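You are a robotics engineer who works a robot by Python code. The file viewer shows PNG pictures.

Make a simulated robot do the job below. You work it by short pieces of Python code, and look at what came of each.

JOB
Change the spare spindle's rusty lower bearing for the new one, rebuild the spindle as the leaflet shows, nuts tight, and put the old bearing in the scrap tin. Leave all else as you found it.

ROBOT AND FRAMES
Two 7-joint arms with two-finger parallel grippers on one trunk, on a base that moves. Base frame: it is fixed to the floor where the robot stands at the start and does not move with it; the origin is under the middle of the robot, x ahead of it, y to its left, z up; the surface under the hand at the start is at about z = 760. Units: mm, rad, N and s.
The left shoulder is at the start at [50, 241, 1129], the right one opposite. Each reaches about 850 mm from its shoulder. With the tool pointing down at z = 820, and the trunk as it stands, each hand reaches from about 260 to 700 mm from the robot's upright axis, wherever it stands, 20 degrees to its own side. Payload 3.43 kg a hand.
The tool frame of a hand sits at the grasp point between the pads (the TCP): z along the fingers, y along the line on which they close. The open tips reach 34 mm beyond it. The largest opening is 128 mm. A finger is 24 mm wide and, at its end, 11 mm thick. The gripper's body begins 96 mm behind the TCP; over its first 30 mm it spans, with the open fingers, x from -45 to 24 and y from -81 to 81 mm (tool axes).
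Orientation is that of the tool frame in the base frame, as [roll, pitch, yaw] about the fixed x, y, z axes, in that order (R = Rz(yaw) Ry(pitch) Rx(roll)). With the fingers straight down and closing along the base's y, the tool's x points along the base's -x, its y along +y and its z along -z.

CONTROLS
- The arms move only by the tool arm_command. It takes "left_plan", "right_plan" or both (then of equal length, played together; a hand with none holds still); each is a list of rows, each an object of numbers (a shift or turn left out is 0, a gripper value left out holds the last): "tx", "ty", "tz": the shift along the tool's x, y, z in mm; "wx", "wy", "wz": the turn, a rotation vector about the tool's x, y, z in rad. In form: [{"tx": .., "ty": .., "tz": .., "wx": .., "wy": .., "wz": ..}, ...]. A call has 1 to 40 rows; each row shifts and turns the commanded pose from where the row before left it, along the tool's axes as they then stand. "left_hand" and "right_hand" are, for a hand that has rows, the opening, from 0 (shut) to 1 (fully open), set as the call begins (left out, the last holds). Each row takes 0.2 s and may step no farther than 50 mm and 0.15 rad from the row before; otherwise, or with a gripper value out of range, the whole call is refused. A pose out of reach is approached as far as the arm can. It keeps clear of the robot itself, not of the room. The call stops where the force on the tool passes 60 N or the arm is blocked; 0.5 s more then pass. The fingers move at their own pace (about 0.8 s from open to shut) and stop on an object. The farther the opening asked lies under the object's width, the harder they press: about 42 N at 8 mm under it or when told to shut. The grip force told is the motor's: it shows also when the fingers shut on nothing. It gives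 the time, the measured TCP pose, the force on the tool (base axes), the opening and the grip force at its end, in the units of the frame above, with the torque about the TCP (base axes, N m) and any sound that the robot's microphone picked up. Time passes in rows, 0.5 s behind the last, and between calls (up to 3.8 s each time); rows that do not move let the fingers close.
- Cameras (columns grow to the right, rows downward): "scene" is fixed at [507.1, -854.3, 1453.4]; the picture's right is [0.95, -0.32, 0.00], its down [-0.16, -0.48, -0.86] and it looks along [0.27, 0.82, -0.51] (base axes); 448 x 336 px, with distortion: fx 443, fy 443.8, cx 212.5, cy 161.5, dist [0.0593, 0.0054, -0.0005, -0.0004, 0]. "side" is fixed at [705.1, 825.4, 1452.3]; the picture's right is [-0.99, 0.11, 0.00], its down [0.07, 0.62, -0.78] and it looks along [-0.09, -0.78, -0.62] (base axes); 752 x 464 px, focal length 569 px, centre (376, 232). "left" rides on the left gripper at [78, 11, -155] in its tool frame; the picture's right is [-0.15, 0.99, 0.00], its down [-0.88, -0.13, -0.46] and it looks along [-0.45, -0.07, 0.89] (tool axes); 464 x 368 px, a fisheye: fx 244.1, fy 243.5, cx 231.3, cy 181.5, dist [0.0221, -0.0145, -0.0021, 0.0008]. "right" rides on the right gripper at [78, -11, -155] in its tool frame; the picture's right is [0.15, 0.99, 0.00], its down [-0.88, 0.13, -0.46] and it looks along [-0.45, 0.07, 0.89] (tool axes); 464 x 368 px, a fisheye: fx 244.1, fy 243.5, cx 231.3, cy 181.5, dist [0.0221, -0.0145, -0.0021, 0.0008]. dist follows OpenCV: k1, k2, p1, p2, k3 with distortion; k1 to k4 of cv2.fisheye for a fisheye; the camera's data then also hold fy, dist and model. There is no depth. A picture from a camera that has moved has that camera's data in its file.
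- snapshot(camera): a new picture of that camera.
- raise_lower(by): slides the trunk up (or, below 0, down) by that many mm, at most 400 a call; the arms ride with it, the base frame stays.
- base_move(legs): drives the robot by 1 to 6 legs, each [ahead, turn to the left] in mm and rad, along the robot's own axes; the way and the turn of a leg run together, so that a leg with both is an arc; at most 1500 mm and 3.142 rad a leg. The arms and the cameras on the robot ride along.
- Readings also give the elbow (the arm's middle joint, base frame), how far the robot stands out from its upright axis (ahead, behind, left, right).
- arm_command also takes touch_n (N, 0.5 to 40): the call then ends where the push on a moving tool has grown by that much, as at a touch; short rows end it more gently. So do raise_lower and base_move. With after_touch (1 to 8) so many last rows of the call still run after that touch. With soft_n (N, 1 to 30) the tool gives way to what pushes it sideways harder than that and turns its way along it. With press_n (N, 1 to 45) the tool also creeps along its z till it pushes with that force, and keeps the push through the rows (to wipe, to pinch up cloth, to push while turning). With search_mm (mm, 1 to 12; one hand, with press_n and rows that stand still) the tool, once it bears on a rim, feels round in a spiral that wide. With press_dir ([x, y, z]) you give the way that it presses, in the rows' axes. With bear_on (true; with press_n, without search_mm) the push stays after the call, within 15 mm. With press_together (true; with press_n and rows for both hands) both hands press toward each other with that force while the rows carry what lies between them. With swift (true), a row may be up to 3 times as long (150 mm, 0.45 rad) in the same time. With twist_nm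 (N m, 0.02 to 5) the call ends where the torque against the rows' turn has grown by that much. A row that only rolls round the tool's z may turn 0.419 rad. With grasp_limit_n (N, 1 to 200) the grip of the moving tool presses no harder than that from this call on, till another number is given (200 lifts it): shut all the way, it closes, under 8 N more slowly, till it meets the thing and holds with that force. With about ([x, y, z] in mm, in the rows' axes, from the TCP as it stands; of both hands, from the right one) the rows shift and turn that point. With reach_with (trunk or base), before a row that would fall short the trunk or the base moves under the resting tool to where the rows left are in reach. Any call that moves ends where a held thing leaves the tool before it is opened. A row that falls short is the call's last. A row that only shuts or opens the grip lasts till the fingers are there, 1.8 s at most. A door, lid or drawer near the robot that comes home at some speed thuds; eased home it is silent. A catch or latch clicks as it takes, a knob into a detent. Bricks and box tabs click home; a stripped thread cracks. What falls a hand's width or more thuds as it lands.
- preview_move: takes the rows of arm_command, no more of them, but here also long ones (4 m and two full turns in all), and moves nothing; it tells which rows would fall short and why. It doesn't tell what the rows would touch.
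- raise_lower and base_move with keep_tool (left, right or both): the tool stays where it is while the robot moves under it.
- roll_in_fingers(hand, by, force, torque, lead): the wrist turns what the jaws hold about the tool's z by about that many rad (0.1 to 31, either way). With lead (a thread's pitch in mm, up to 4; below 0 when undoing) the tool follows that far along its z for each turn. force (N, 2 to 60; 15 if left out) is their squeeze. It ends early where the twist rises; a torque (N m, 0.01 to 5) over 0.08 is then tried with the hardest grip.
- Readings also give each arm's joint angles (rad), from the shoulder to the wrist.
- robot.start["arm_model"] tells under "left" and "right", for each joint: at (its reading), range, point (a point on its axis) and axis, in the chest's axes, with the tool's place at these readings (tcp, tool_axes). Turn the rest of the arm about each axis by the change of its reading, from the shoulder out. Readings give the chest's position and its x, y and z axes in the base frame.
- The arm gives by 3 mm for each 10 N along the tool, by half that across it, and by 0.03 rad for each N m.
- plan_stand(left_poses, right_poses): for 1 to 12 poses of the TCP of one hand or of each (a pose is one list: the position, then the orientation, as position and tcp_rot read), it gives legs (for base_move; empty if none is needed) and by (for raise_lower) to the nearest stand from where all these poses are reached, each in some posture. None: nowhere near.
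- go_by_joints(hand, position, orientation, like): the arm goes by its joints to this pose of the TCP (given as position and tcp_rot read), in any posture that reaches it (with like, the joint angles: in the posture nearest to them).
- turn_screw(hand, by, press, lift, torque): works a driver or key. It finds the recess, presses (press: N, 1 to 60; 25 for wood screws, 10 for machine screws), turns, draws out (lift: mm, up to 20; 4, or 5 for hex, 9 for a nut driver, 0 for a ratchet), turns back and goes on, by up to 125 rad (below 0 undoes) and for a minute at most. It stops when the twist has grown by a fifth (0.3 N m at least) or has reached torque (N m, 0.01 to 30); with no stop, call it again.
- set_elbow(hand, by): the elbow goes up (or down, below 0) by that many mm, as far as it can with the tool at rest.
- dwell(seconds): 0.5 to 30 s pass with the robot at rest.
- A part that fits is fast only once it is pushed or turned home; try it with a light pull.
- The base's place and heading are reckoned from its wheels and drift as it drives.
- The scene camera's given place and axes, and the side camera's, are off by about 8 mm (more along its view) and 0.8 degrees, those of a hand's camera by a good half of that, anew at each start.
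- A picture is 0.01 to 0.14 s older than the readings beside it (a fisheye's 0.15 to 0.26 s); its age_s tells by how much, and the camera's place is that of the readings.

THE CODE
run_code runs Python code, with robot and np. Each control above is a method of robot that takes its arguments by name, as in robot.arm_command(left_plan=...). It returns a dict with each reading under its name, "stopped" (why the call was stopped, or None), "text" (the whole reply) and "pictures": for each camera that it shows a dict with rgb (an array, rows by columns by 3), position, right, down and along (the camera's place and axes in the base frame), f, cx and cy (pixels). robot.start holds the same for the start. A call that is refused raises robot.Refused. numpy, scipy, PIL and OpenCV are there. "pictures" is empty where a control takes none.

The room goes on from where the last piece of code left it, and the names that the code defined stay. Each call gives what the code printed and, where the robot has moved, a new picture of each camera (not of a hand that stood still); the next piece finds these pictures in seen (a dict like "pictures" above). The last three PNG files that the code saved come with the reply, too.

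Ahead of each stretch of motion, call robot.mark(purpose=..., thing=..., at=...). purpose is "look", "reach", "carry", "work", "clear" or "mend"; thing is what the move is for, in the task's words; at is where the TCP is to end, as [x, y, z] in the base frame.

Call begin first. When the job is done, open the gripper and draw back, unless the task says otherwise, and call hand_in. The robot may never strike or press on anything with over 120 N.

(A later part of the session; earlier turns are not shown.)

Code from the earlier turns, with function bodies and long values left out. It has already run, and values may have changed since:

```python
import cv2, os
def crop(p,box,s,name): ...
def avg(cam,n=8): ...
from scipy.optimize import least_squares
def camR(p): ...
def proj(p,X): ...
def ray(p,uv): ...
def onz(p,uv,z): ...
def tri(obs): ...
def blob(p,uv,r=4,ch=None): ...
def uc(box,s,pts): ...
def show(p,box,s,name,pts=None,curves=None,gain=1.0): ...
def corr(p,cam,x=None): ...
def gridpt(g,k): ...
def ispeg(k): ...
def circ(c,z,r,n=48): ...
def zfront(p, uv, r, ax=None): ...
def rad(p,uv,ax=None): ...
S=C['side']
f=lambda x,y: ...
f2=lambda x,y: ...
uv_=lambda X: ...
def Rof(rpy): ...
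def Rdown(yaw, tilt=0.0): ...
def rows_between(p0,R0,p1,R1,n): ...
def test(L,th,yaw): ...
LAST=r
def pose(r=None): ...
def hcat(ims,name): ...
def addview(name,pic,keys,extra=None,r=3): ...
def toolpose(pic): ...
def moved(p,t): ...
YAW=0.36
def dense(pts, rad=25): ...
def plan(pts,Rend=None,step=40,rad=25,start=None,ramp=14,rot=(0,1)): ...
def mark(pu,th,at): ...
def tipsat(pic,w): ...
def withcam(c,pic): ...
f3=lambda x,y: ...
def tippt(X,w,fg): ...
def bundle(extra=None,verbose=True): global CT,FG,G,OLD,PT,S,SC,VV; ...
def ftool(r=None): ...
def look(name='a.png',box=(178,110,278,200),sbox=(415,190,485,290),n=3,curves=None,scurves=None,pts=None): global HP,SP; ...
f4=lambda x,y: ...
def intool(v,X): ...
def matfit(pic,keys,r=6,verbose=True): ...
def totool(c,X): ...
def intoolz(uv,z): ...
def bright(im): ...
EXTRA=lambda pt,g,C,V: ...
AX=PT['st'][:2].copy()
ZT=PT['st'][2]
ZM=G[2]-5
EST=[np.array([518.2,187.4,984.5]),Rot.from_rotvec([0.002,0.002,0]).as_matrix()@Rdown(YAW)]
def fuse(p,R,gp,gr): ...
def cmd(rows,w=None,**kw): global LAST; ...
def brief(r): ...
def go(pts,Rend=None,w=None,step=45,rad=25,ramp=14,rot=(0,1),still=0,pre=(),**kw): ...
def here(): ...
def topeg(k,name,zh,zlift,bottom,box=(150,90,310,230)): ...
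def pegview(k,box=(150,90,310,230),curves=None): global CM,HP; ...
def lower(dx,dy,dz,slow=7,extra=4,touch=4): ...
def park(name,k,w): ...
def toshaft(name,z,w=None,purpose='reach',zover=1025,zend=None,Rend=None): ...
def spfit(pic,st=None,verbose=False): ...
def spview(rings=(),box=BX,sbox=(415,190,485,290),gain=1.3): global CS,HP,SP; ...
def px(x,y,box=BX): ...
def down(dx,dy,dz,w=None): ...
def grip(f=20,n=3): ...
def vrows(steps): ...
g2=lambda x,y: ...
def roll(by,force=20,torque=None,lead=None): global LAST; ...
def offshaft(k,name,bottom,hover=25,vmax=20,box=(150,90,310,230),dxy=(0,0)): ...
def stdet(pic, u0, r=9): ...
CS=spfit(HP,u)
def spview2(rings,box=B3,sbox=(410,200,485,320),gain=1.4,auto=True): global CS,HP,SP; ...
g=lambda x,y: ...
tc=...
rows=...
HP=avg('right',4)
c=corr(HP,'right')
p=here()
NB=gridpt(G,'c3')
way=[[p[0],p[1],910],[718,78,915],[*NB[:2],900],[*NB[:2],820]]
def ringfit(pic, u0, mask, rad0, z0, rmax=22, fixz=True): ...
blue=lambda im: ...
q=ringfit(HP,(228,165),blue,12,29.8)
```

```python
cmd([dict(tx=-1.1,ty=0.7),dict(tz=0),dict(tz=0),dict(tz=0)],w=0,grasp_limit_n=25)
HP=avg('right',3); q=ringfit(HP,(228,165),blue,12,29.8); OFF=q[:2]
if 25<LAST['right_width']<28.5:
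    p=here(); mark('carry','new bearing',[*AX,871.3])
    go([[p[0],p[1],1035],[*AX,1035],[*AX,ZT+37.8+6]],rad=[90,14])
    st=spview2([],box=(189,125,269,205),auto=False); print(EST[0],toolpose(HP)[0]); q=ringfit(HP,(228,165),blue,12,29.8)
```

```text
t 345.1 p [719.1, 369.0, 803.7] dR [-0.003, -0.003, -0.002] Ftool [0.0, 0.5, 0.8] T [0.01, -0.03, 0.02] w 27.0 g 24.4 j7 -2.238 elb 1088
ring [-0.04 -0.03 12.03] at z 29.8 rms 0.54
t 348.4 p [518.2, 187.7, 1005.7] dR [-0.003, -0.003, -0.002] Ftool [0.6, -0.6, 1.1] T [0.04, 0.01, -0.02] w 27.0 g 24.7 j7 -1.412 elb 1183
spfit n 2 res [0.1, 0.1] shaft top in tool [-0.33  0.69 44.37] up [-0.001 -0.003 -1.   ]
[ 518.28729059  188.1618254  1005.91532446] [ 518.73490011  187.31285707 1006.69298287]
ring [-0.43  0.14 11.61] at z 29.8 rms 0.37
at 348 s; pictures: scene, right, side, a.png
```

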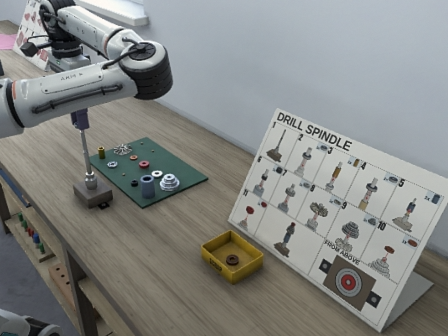

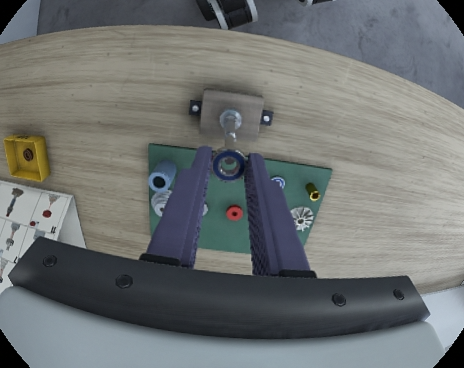

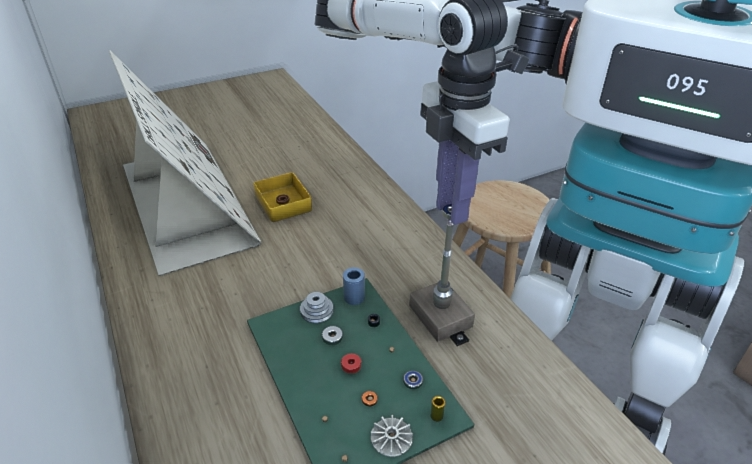

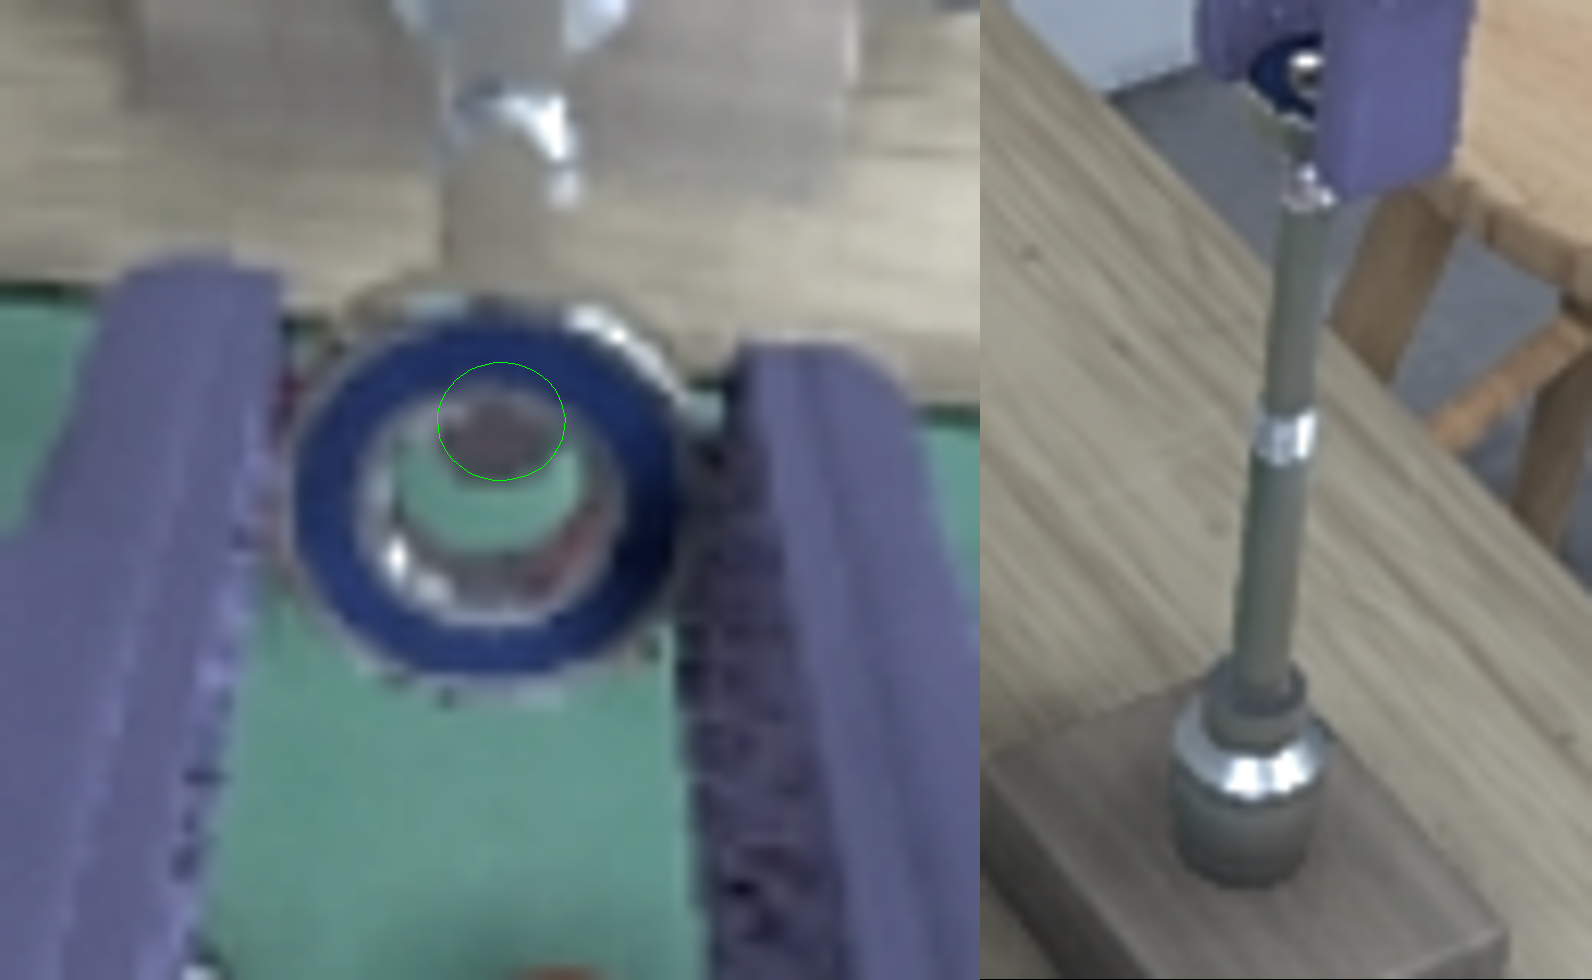

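```python
def slide(dz,dx=0,dy=0,touch=6,first=(4,4),last=(),v=10,**kw):
    mid=dz-sum(first)-sum(last); n=max(1,int(np.ceil(mid/v))); steps=list(first)+[mid/n]*n+list(last)
    rows=vrows([-s for s in steps]); rows[0]['tx']+=float(dx); rows[0]['ty']+=float(dy)
    return cmd(rows,touch_n=touch,**kw)
slide(here()[2]-947,0,0.3)
st=spview2([(904.5,6)],box=(194,140,264,215),auto=True); print(EST[0],toolpose(HP)[0],totool(CS,[*AX,904.5])); q=ringfit(HP,(228,165),blue,12,29.8)
```

```text
t 351.2 p [518.2, 187.0, 946.4] dR [-0.003, -0.003, -0.002] Ftool [1.4, 0.1, 0.1] T [-0.02, 0.0, 0.0] w 27.0 g 24.0 j7 -1.41 elb 1154
spfit n 3 res [0.1, 0.2, 0.1] shaft top in tool [  0.04   0.62 -15.68] up [-0.002 -0.004 -1.   ]
end face px radius 6.2
st px off [-0.6  0.8]
spfit n 4 res [0.1, 0.1, 0.2, 0.0] shaft top in tool [ -0.33   0.33 -16.04] up [-0.004 -0.005 -1.   ]
[518.18902594 187.86557957 946.75990294] [518.79634793 187.38310815 946.41347524] [-0.08255305  0.61832326 41.71774116]
ring [ 0.67 -0.07 10.4 ] at z 29.8 rms 0.34
at 351 s; pictures: scene, right, side, a.png
```

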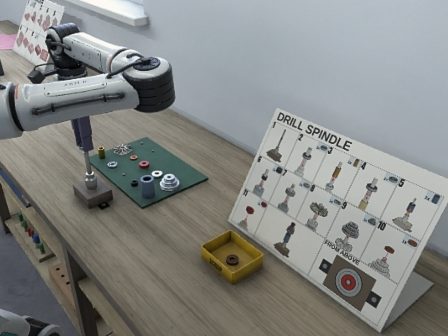

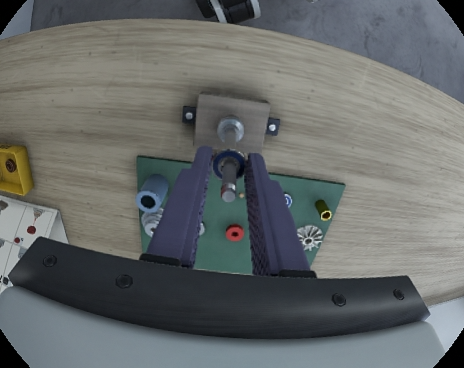

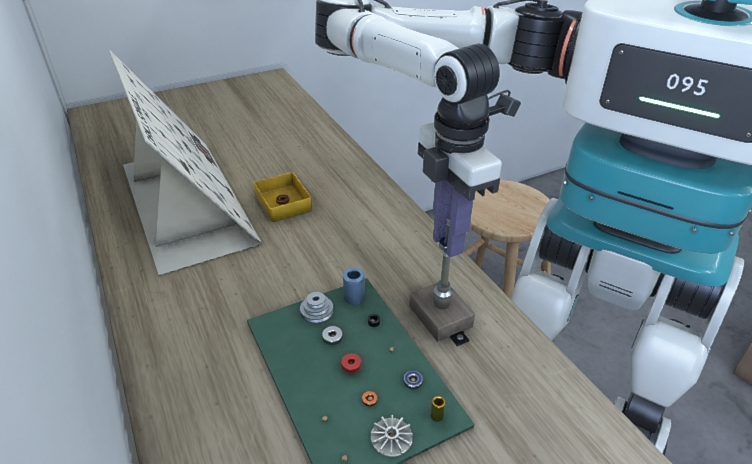

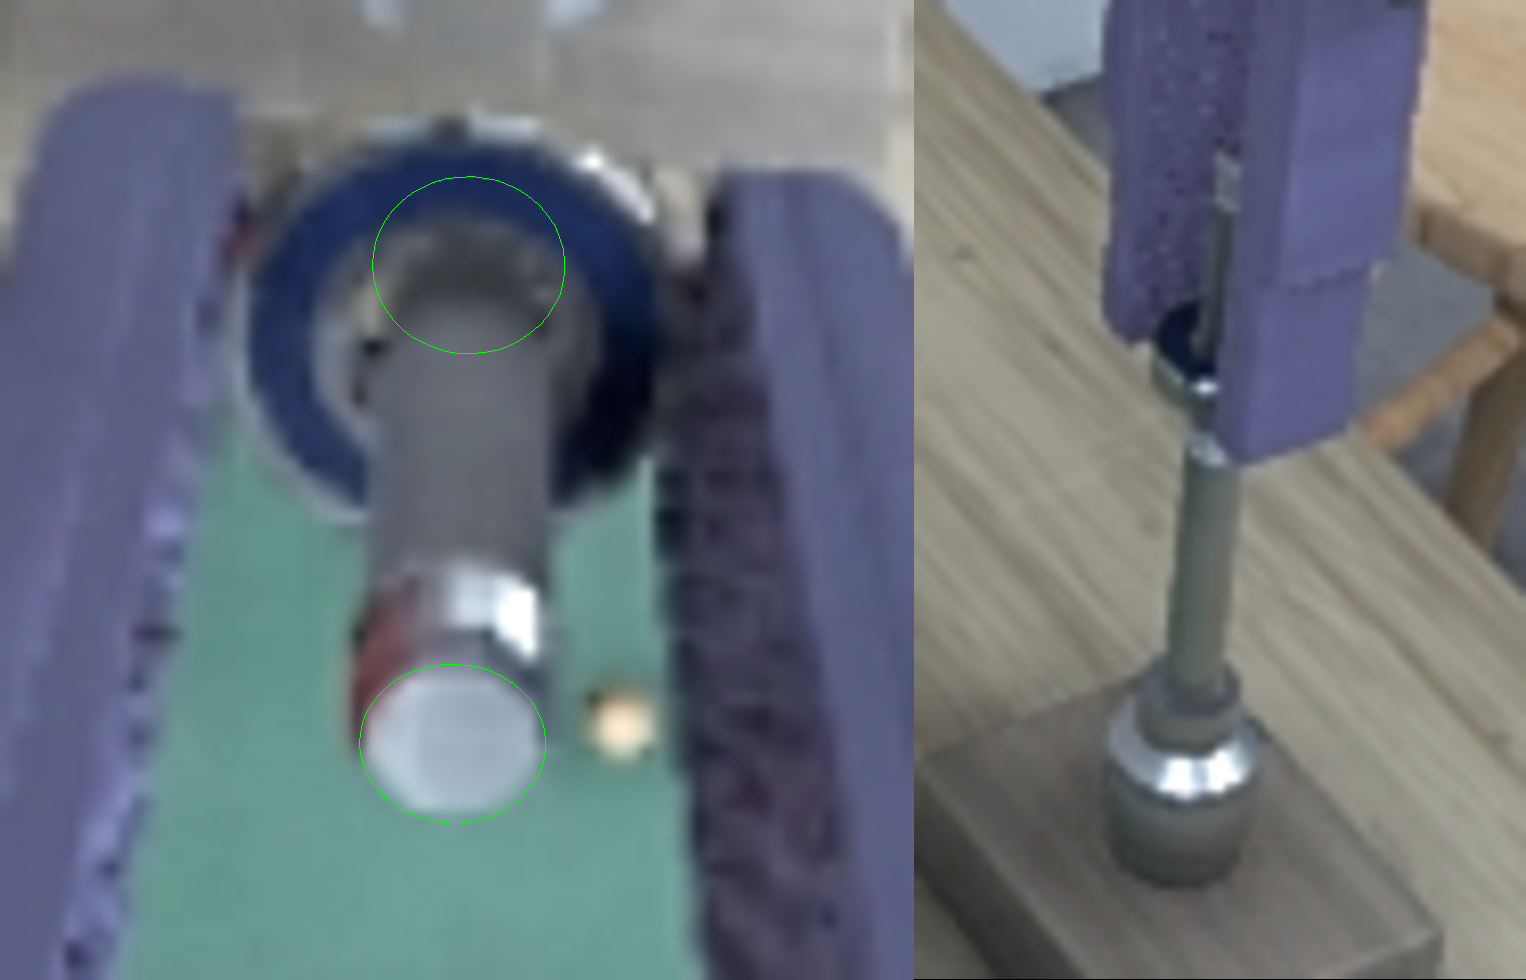

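```python
mark('carry','new bearing',[*AX,871.3])
slide(here()[2]-868,0.1,0.5,touch=8,first=(2,2,2,3,4),last=(4,3,2,2))
st=spview2([(841.5,14)],box=(184,125,274,250),auto=False); print(EST[0],toolpose(HP)[0],totool(CS,[*AX,838]))
```

```text
t 355.5 p [519.5, 188.7, 869.2] dR [-0.002, -0.005, -0.002] Ftool [-0.1, -0.5, -6.1] T [-0.01, -0.04, 0.0] w 27.0 g 24.0 j7 -1.407 elb 1131
spfit n 3 res [0.4, 0.3, 0.2] shaft top in tool [ 4.600e-01  1.000e-02 -9.315e+01] up [-0.002 -0.004 -1.   ]
[518.55175337 188.45908843 868.47966752] [519.50731223 188.27339702 869.94011334] [ 0.67496951  0.51879878 31.11139008]
at 356 s; pictures: scene, right, side, a.png
```

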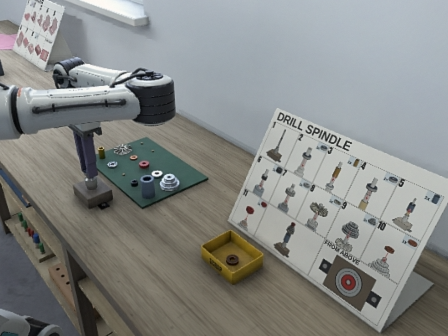

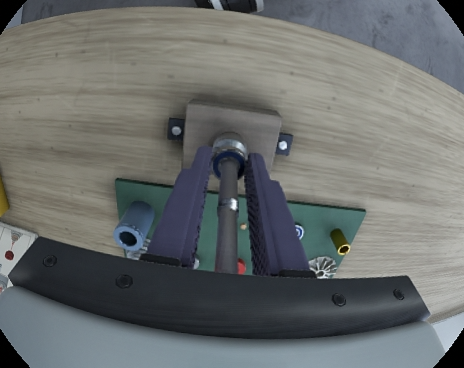

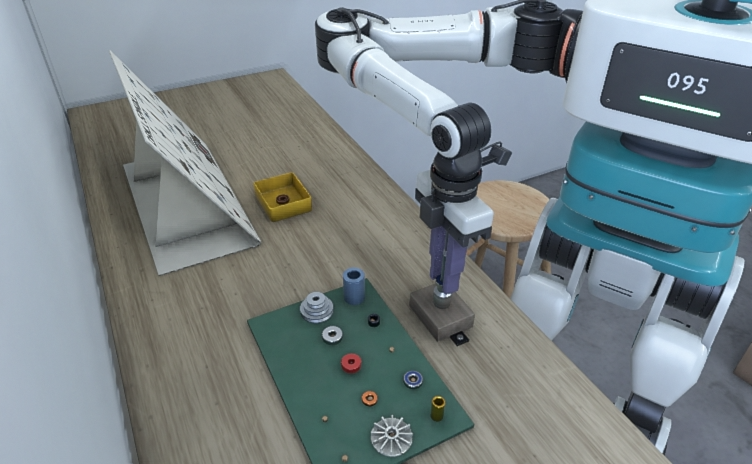

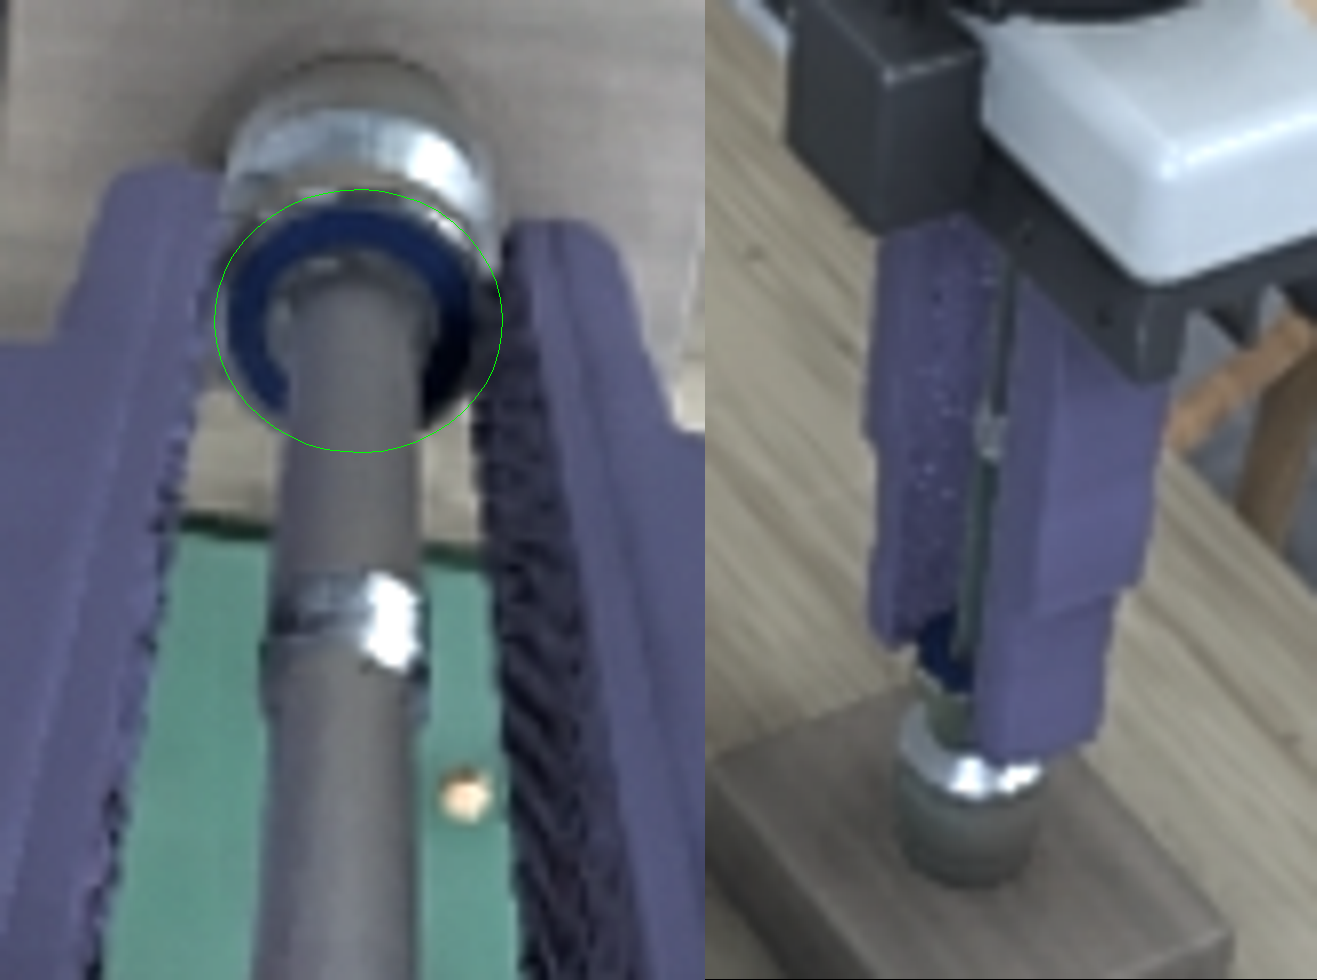

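```python
def fetch(name,k,z,wrel,w,ztop=1030):
    p=here(); P=gridpt(G,k)
    mark('clear','spindle',[p[0],p[1],ztop]); cmd([dict(tz=0)],w=wrel)
    mark('reach',name,[*P[:2],z])
    return go([[p[0],p[1],ztop],[*P[:2],ztop-45],[*P[:2],z]],w=w,rad=[20,100],ramp=12)
fetch('brass spacer','a4',817.3,40,36)
HP=avg('right',3); SP=avg('side',4); print(EST[0],toolpose(HP)[0])
hcat([show(HP,(190,125,270,200),12,None,None,[proj(CT,circ((0,0),18.5,8.8))],gain=1.4),show(SP,(428,250,464,305),16,None,None,[proj(S,circ(AX,841,14)),proj(S,circ(AX,833,14))],gain=1.2)],'a.png')
```

```text
t 356.7 p [519.4, 188.6, 869.1] dR [-0.003, -0.003, -0.002] Ftool [-0.3, -0.1, 0.1] T [0.0, 0.0, 0.0] w 39.7 g 0.1 j7 -1.407 elb 1131
t 359.9 p [561.4, 377.7, 815.1] dR [0.002, -0.001, -0.001] Ftool [-0.1, -0.0, -1.2] T [-0.0, 0.01, 0.02] w 36.1 g 0.0 j7 -1.682 elb 1100
[561.4 377.7 815.1] [563.31623421 378.04850888 815.11295168]
at 360 s; pictures: scene, right, side, a.png
```

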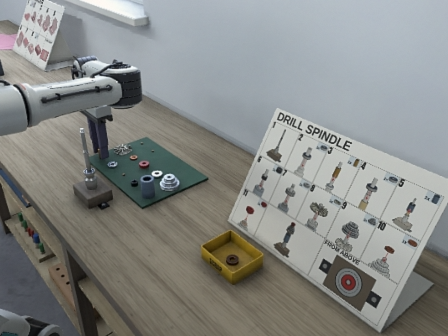

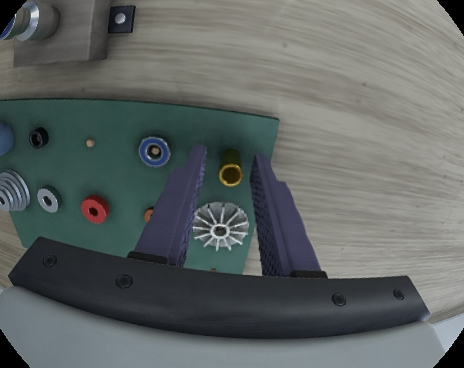

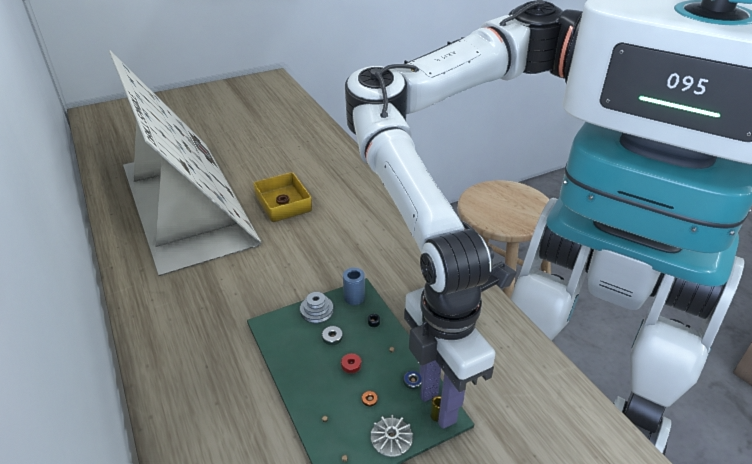

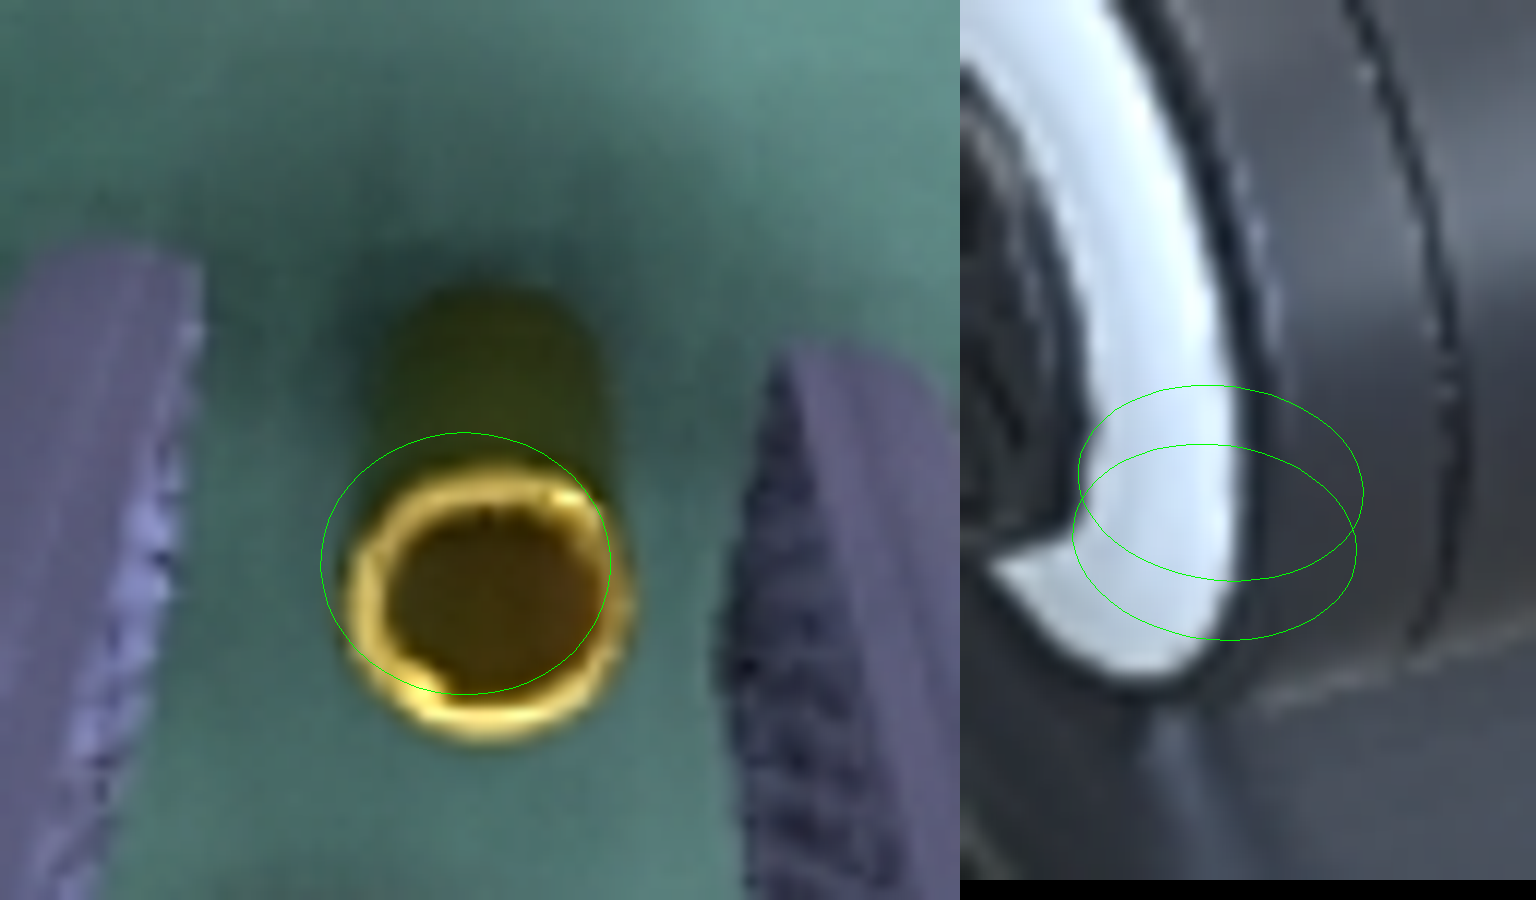

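```python
o=intoolz(uc((190,125),12,(490,604)),16.5); print(o.round(2))
cmd([dict(tx=float(o[0]*.7),ty=float(o[1]*.7),tz=-0.5)],w=27); grip(22,3)
HP=avg('right',3); HG=HP
gold=lambda im:(im[...,0]-im[...,2]>30)&(im[...,0]>im[...,1]+2)
def tohover(name,bottom,zend,gap=6,Rend=None):
    p=here(); mark('carry',name,[*AX,zend]); zo=ZT+bottom+32
    return go([[p[0],p[1],zo],[*AX,zo],[*AX,ZT+bottom+gap]],Rend=Rend,rad=[80,14])
BOT=here()[2]-ZM-0.3; print('bottom',BOT)
if 15<LAST['right_width']<19.5:
    tohover('brass spacer',BOT,841+BOT)
    st=spview2([],box=(194,120,264,195),auto=False); print(EST[0],toolpose(HP)[0])
    show(HP,(194,120,264,195),13,'b.png',None,[proj(CT,circ((0,0),BOT-33.5,8.8)),proj(CT,circ((0,0),BOT,8.8)),proj(CS,circ(AX,904.5,6))],gain=1.5)
```

```text
[-1.32  1.69 16.5 ]
t 360.6 p [562.7, 379.8, 816.0] dR [0.003, -0.001, 0.007] Ftool [-0.4, -0.6, 0.7] T [-0.02, -0.01, 0.02] w 27.2 g 0.0 j7 -1.696 elb 1098
t 361.8 p [562.8, 379.7, 815.9] dR [0.003, -0.001, 0.007] Ftool [-0.4, -0.8, 1.1] T [-0.03, 0.04, -0.02] w 17.0 g 20.8 j7 -1.696 elb 1098
bottom 50.66702298566322
t 364.6 p [520.2, 188.7, 1020.1] dR [0.003, -0.001, 0.007] Ftool [-0.4, -0.3, 0.9] T [0.02, 0.06, -0.01] w 17.0 g 20.7 j7 -1.422 elb 1180
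spfit n 2 res [0.2, 0.3] shaft top in tool [ 3.17 -0.31 58.5 ] up [-0.001  0.002 -1.   ]
[ 519.08729059  188.5618254  1019.39553825] [ 521.26924188  189.45825659 1020.42422874]
at 365 s; pictures: scene, right, side, a.png, b.png
```

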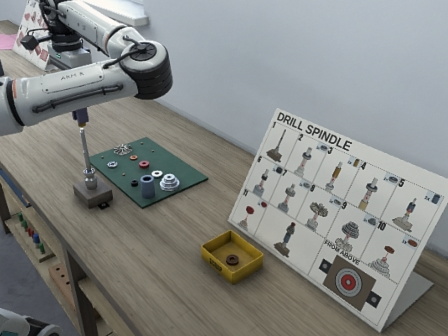

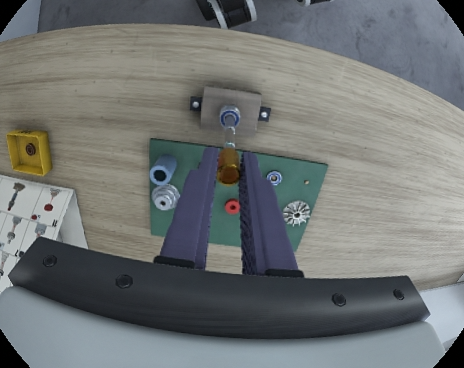

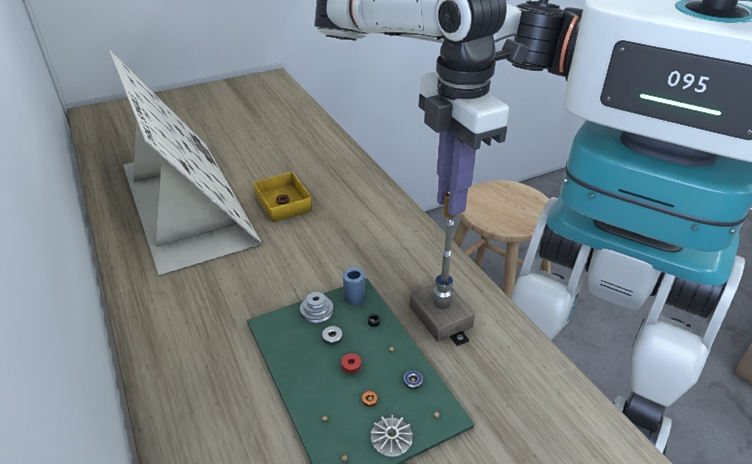

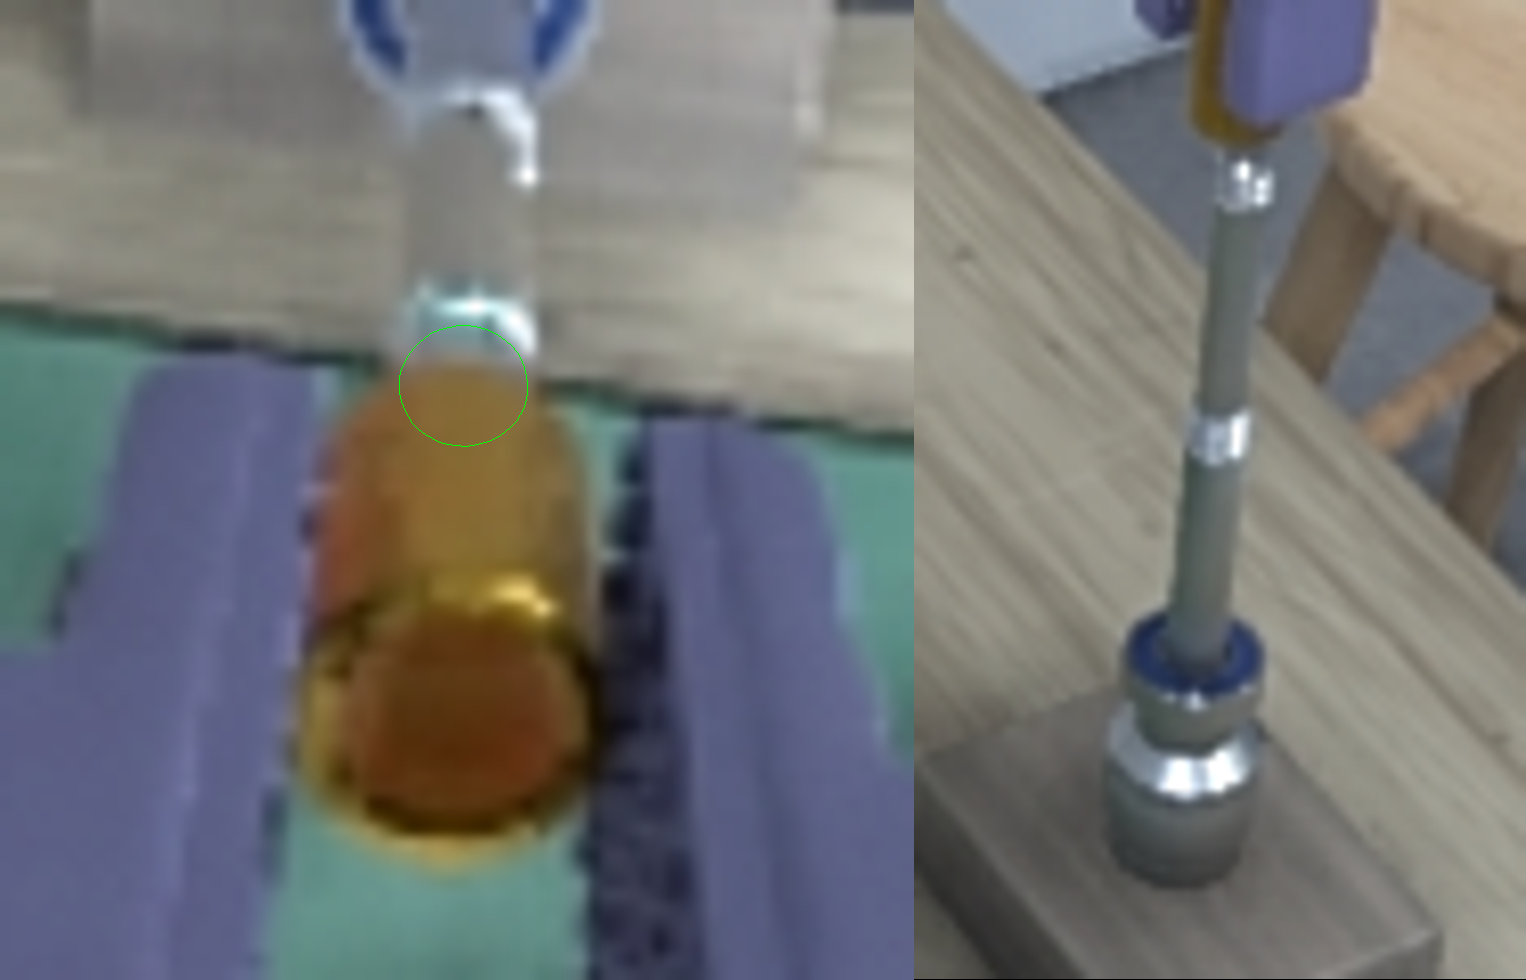

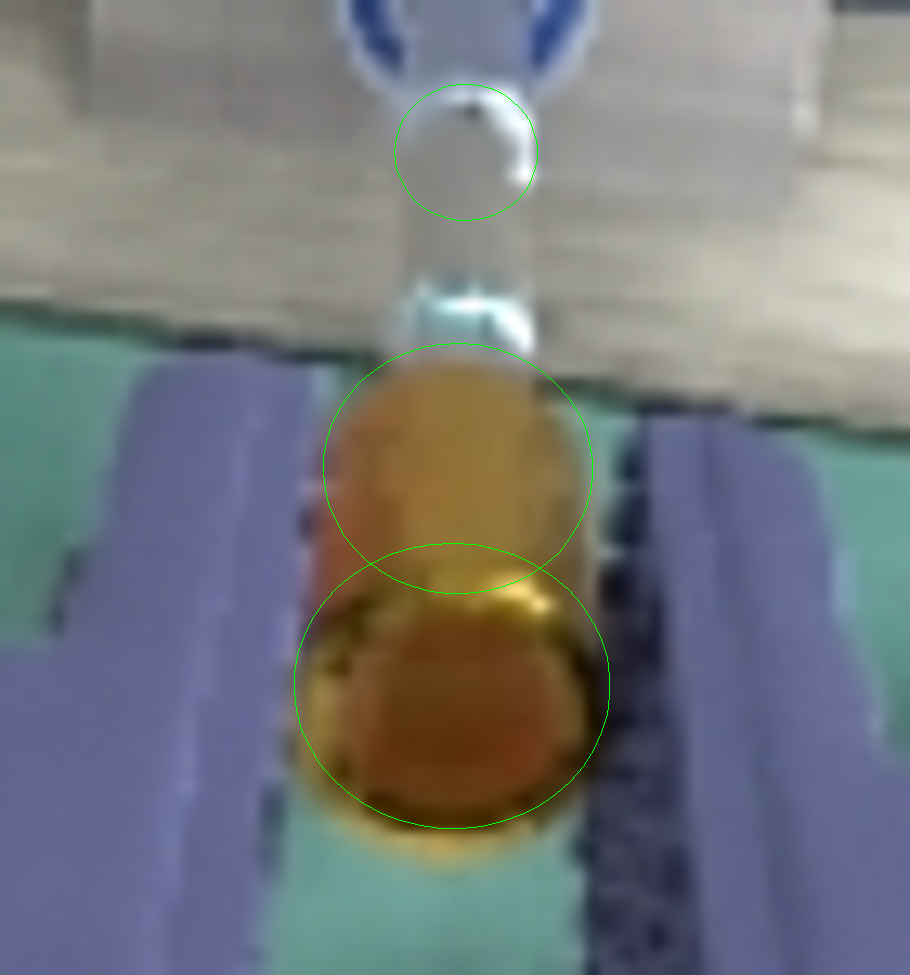

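```python
r=slide(here()[2]-(904.5+BOT+5),3.1,-0.2,first=(1,2,3,3,4))
st=spview2([(904.5,6)],box=(194,130,264,205),auto=False); print(EST[0],toolpose(HP)[0],totool(CS,[*AX,904.5]))
```

```text
t 367.9 p [516.4, 186.9, 959.0] dR [0.003, -0.001, 0.007] Ftool [-0.6, 0.5, -0.1] T [-0.01, -0.0, -0.01] w 17.0 g 21.0 j7 -1.412 elb 1160
spfit n 2 res [0.1, 0.2] shaft top in tool [-1.91 -0.09 -1.55] up [-0.001  0.001 -1.   ]
[516.31463936 187.12787777 959.69961105] [516.39690972 188.58377216 961.17342575] [-1.83492023 -0.15737442 56.21105008]
at 368 s; pictures: scene, right, side, a.png
```

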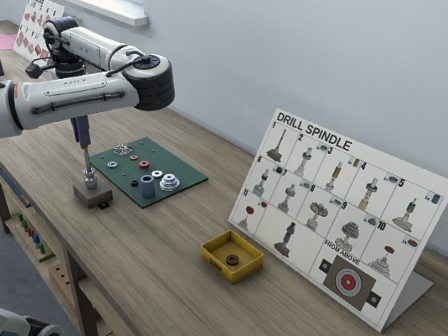

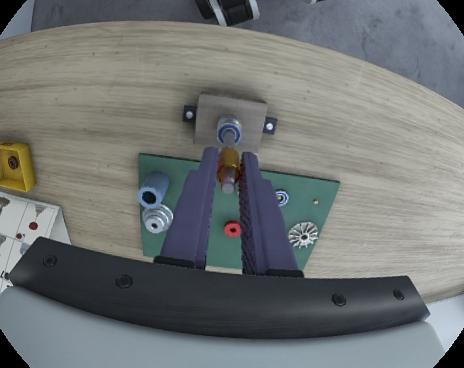

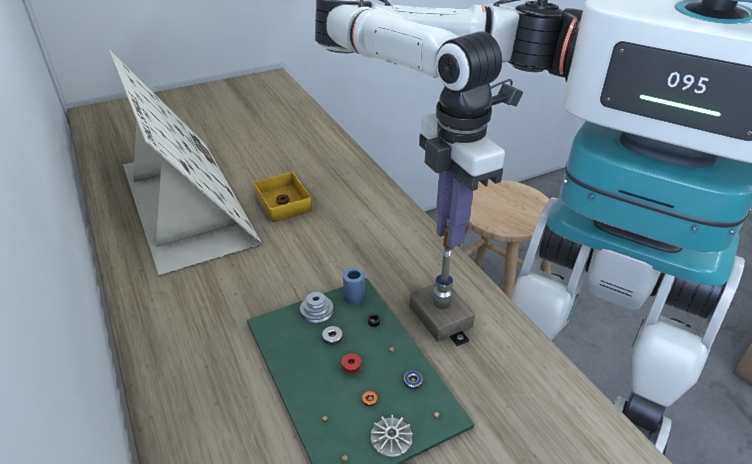

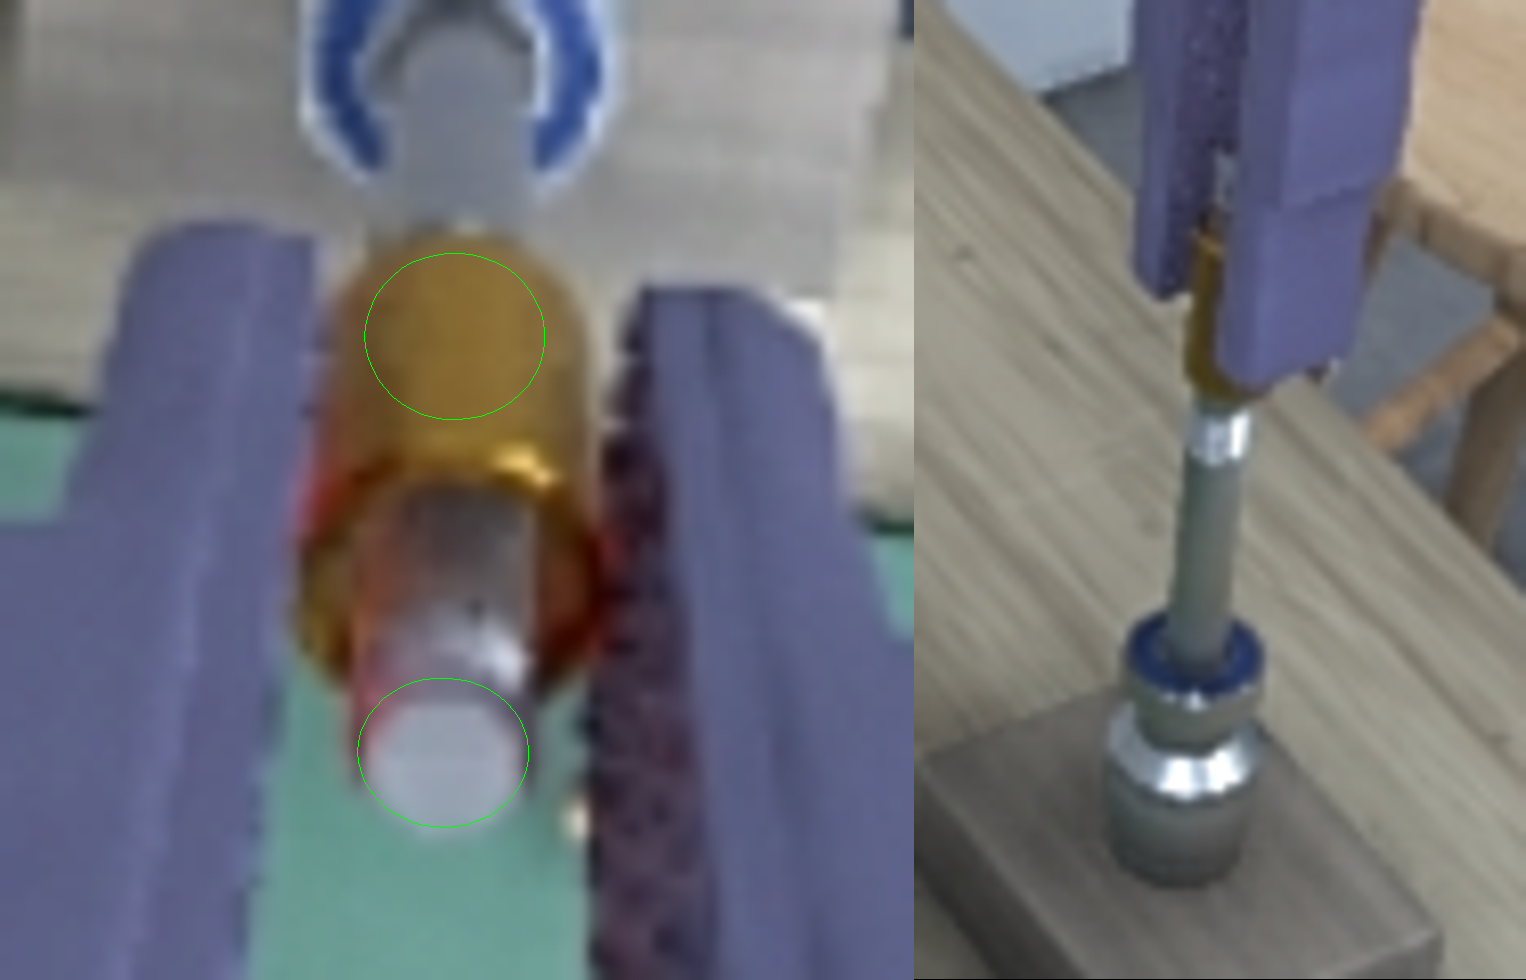

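```python
r=slide(here()[2]-(841+BOT-3.5),-0.8,-0.1,touch=8,first=(2,2,2,3,4),last=(4,3,2,2))
st=spview2([(875,9)],box=(184,125,274,270),auto=False); print(EST[0],toolpose(HP)[0],'expected',841+BOT)
```

```text
t 372.0 p [518.6, 188.0, 891.2] dR [0.002, -0.0, 0.005] Ftool [0.0, -0.3, -3.0] T [-0.01, 0.01, -0.02] w 17.0 g 21.0 j7 -1.417 elb 1138
spfit n 2 res [0.2, 0.2] shaft top in tool [ -0.88   0.56 -72.08] up [-0.001  0.001 -1.   ]
[518.6 188.  891.2] [517.42878905 187.55499514 891.32508392] expected 891.6670229856633
at 372 s; pictures: scene, right, side, a.png
```

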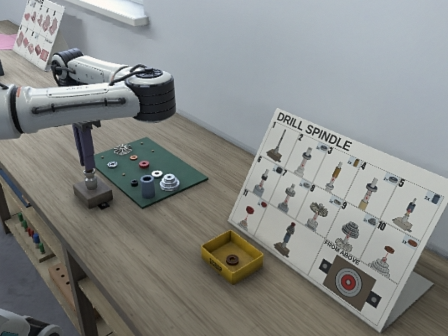

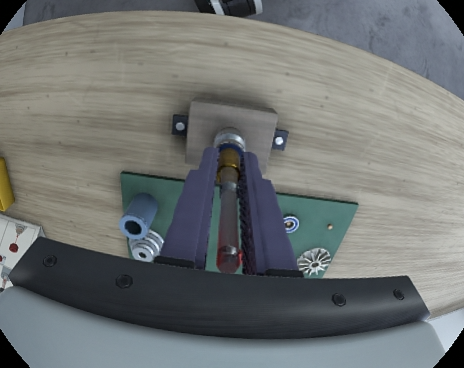

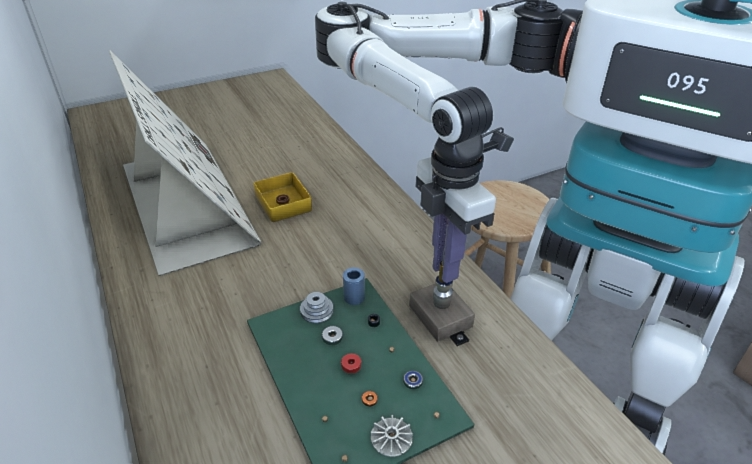

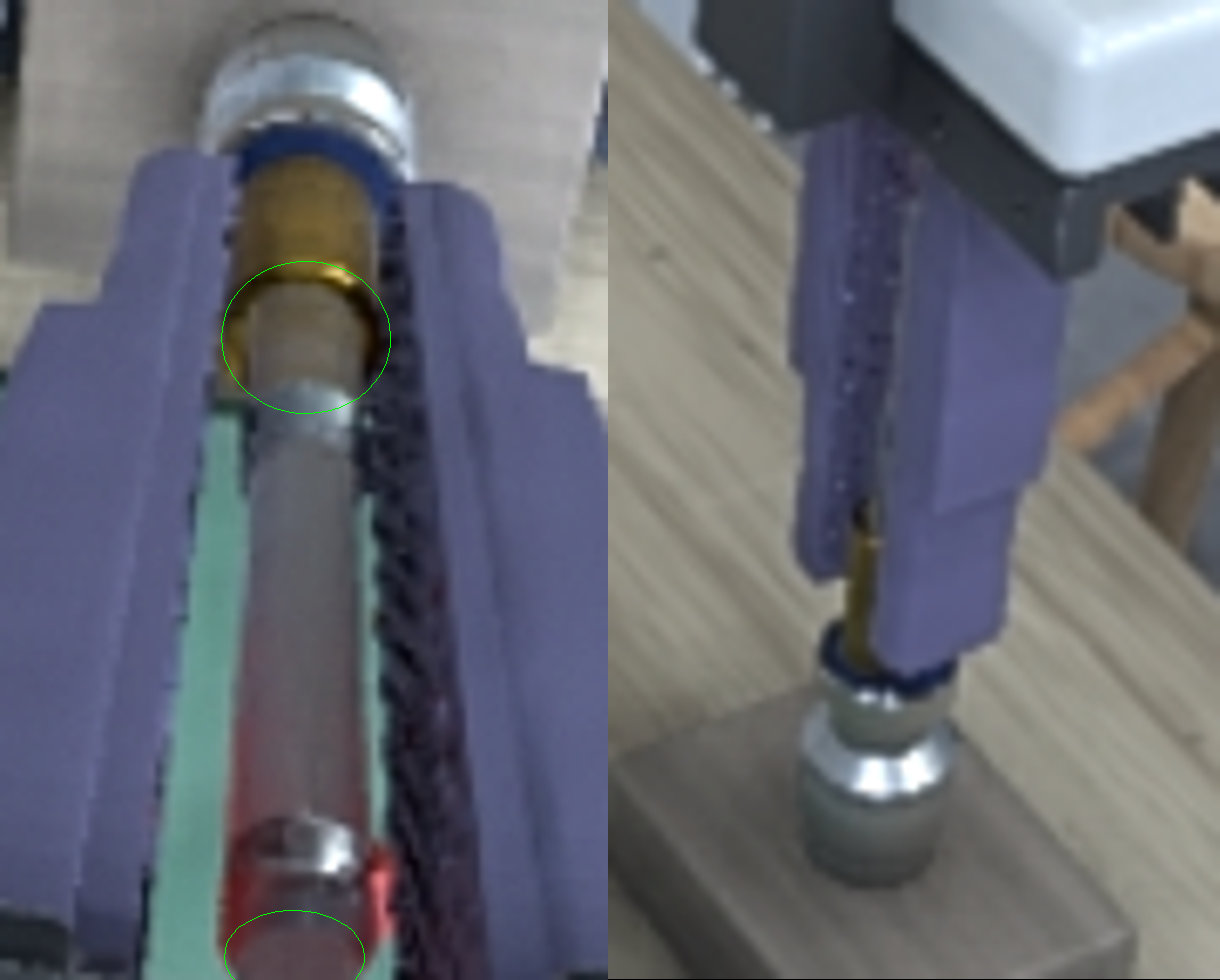

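```python
FREE=['a2','a4','c3','c4']
fetch('upper bearing','a3',814,32,42)
t=pegview('a3',(180,110,280,200)); print(EST[0],toolpose(HP)[0])
q=ringfit(HP,(228,159),blue,12,t[2]-3)
```

```text
t 372.8 p [518.6, 188.6, 889.7] dR [0.002, -0.0, -0.004] Ftool [-0.3, -1.2, 0.4] T [-0.04, 0.02, 0.02] w 32.1 g 0.1 j7 -1.407 elb 1136
t 375.9 p [588.1, 318.8, 813.3] dR [0.001, 0.002, -0.002] Ftool [-0.5, 0.2, 0.7] T [0.02, 0.02, 0.02] w 42.2 g 0.0 j7 -1.693 elb 1100
matfit res {'a2': 0.1, 'a4': 0.1, 'c3': 5.1, 'c4': 4.6}
peg in tool [ 0.29  0.77 41.  ] up [ 0.001 -0.    -1.   ]
[587.49588358 318.51159187 813.72      ] [587.42002762 318.75101304 811.97246503]
ring [-0.25  0.23 12.09] at z 38.0 rms 0.14
at 376 s; pictures: scene, right, side, a.png
```

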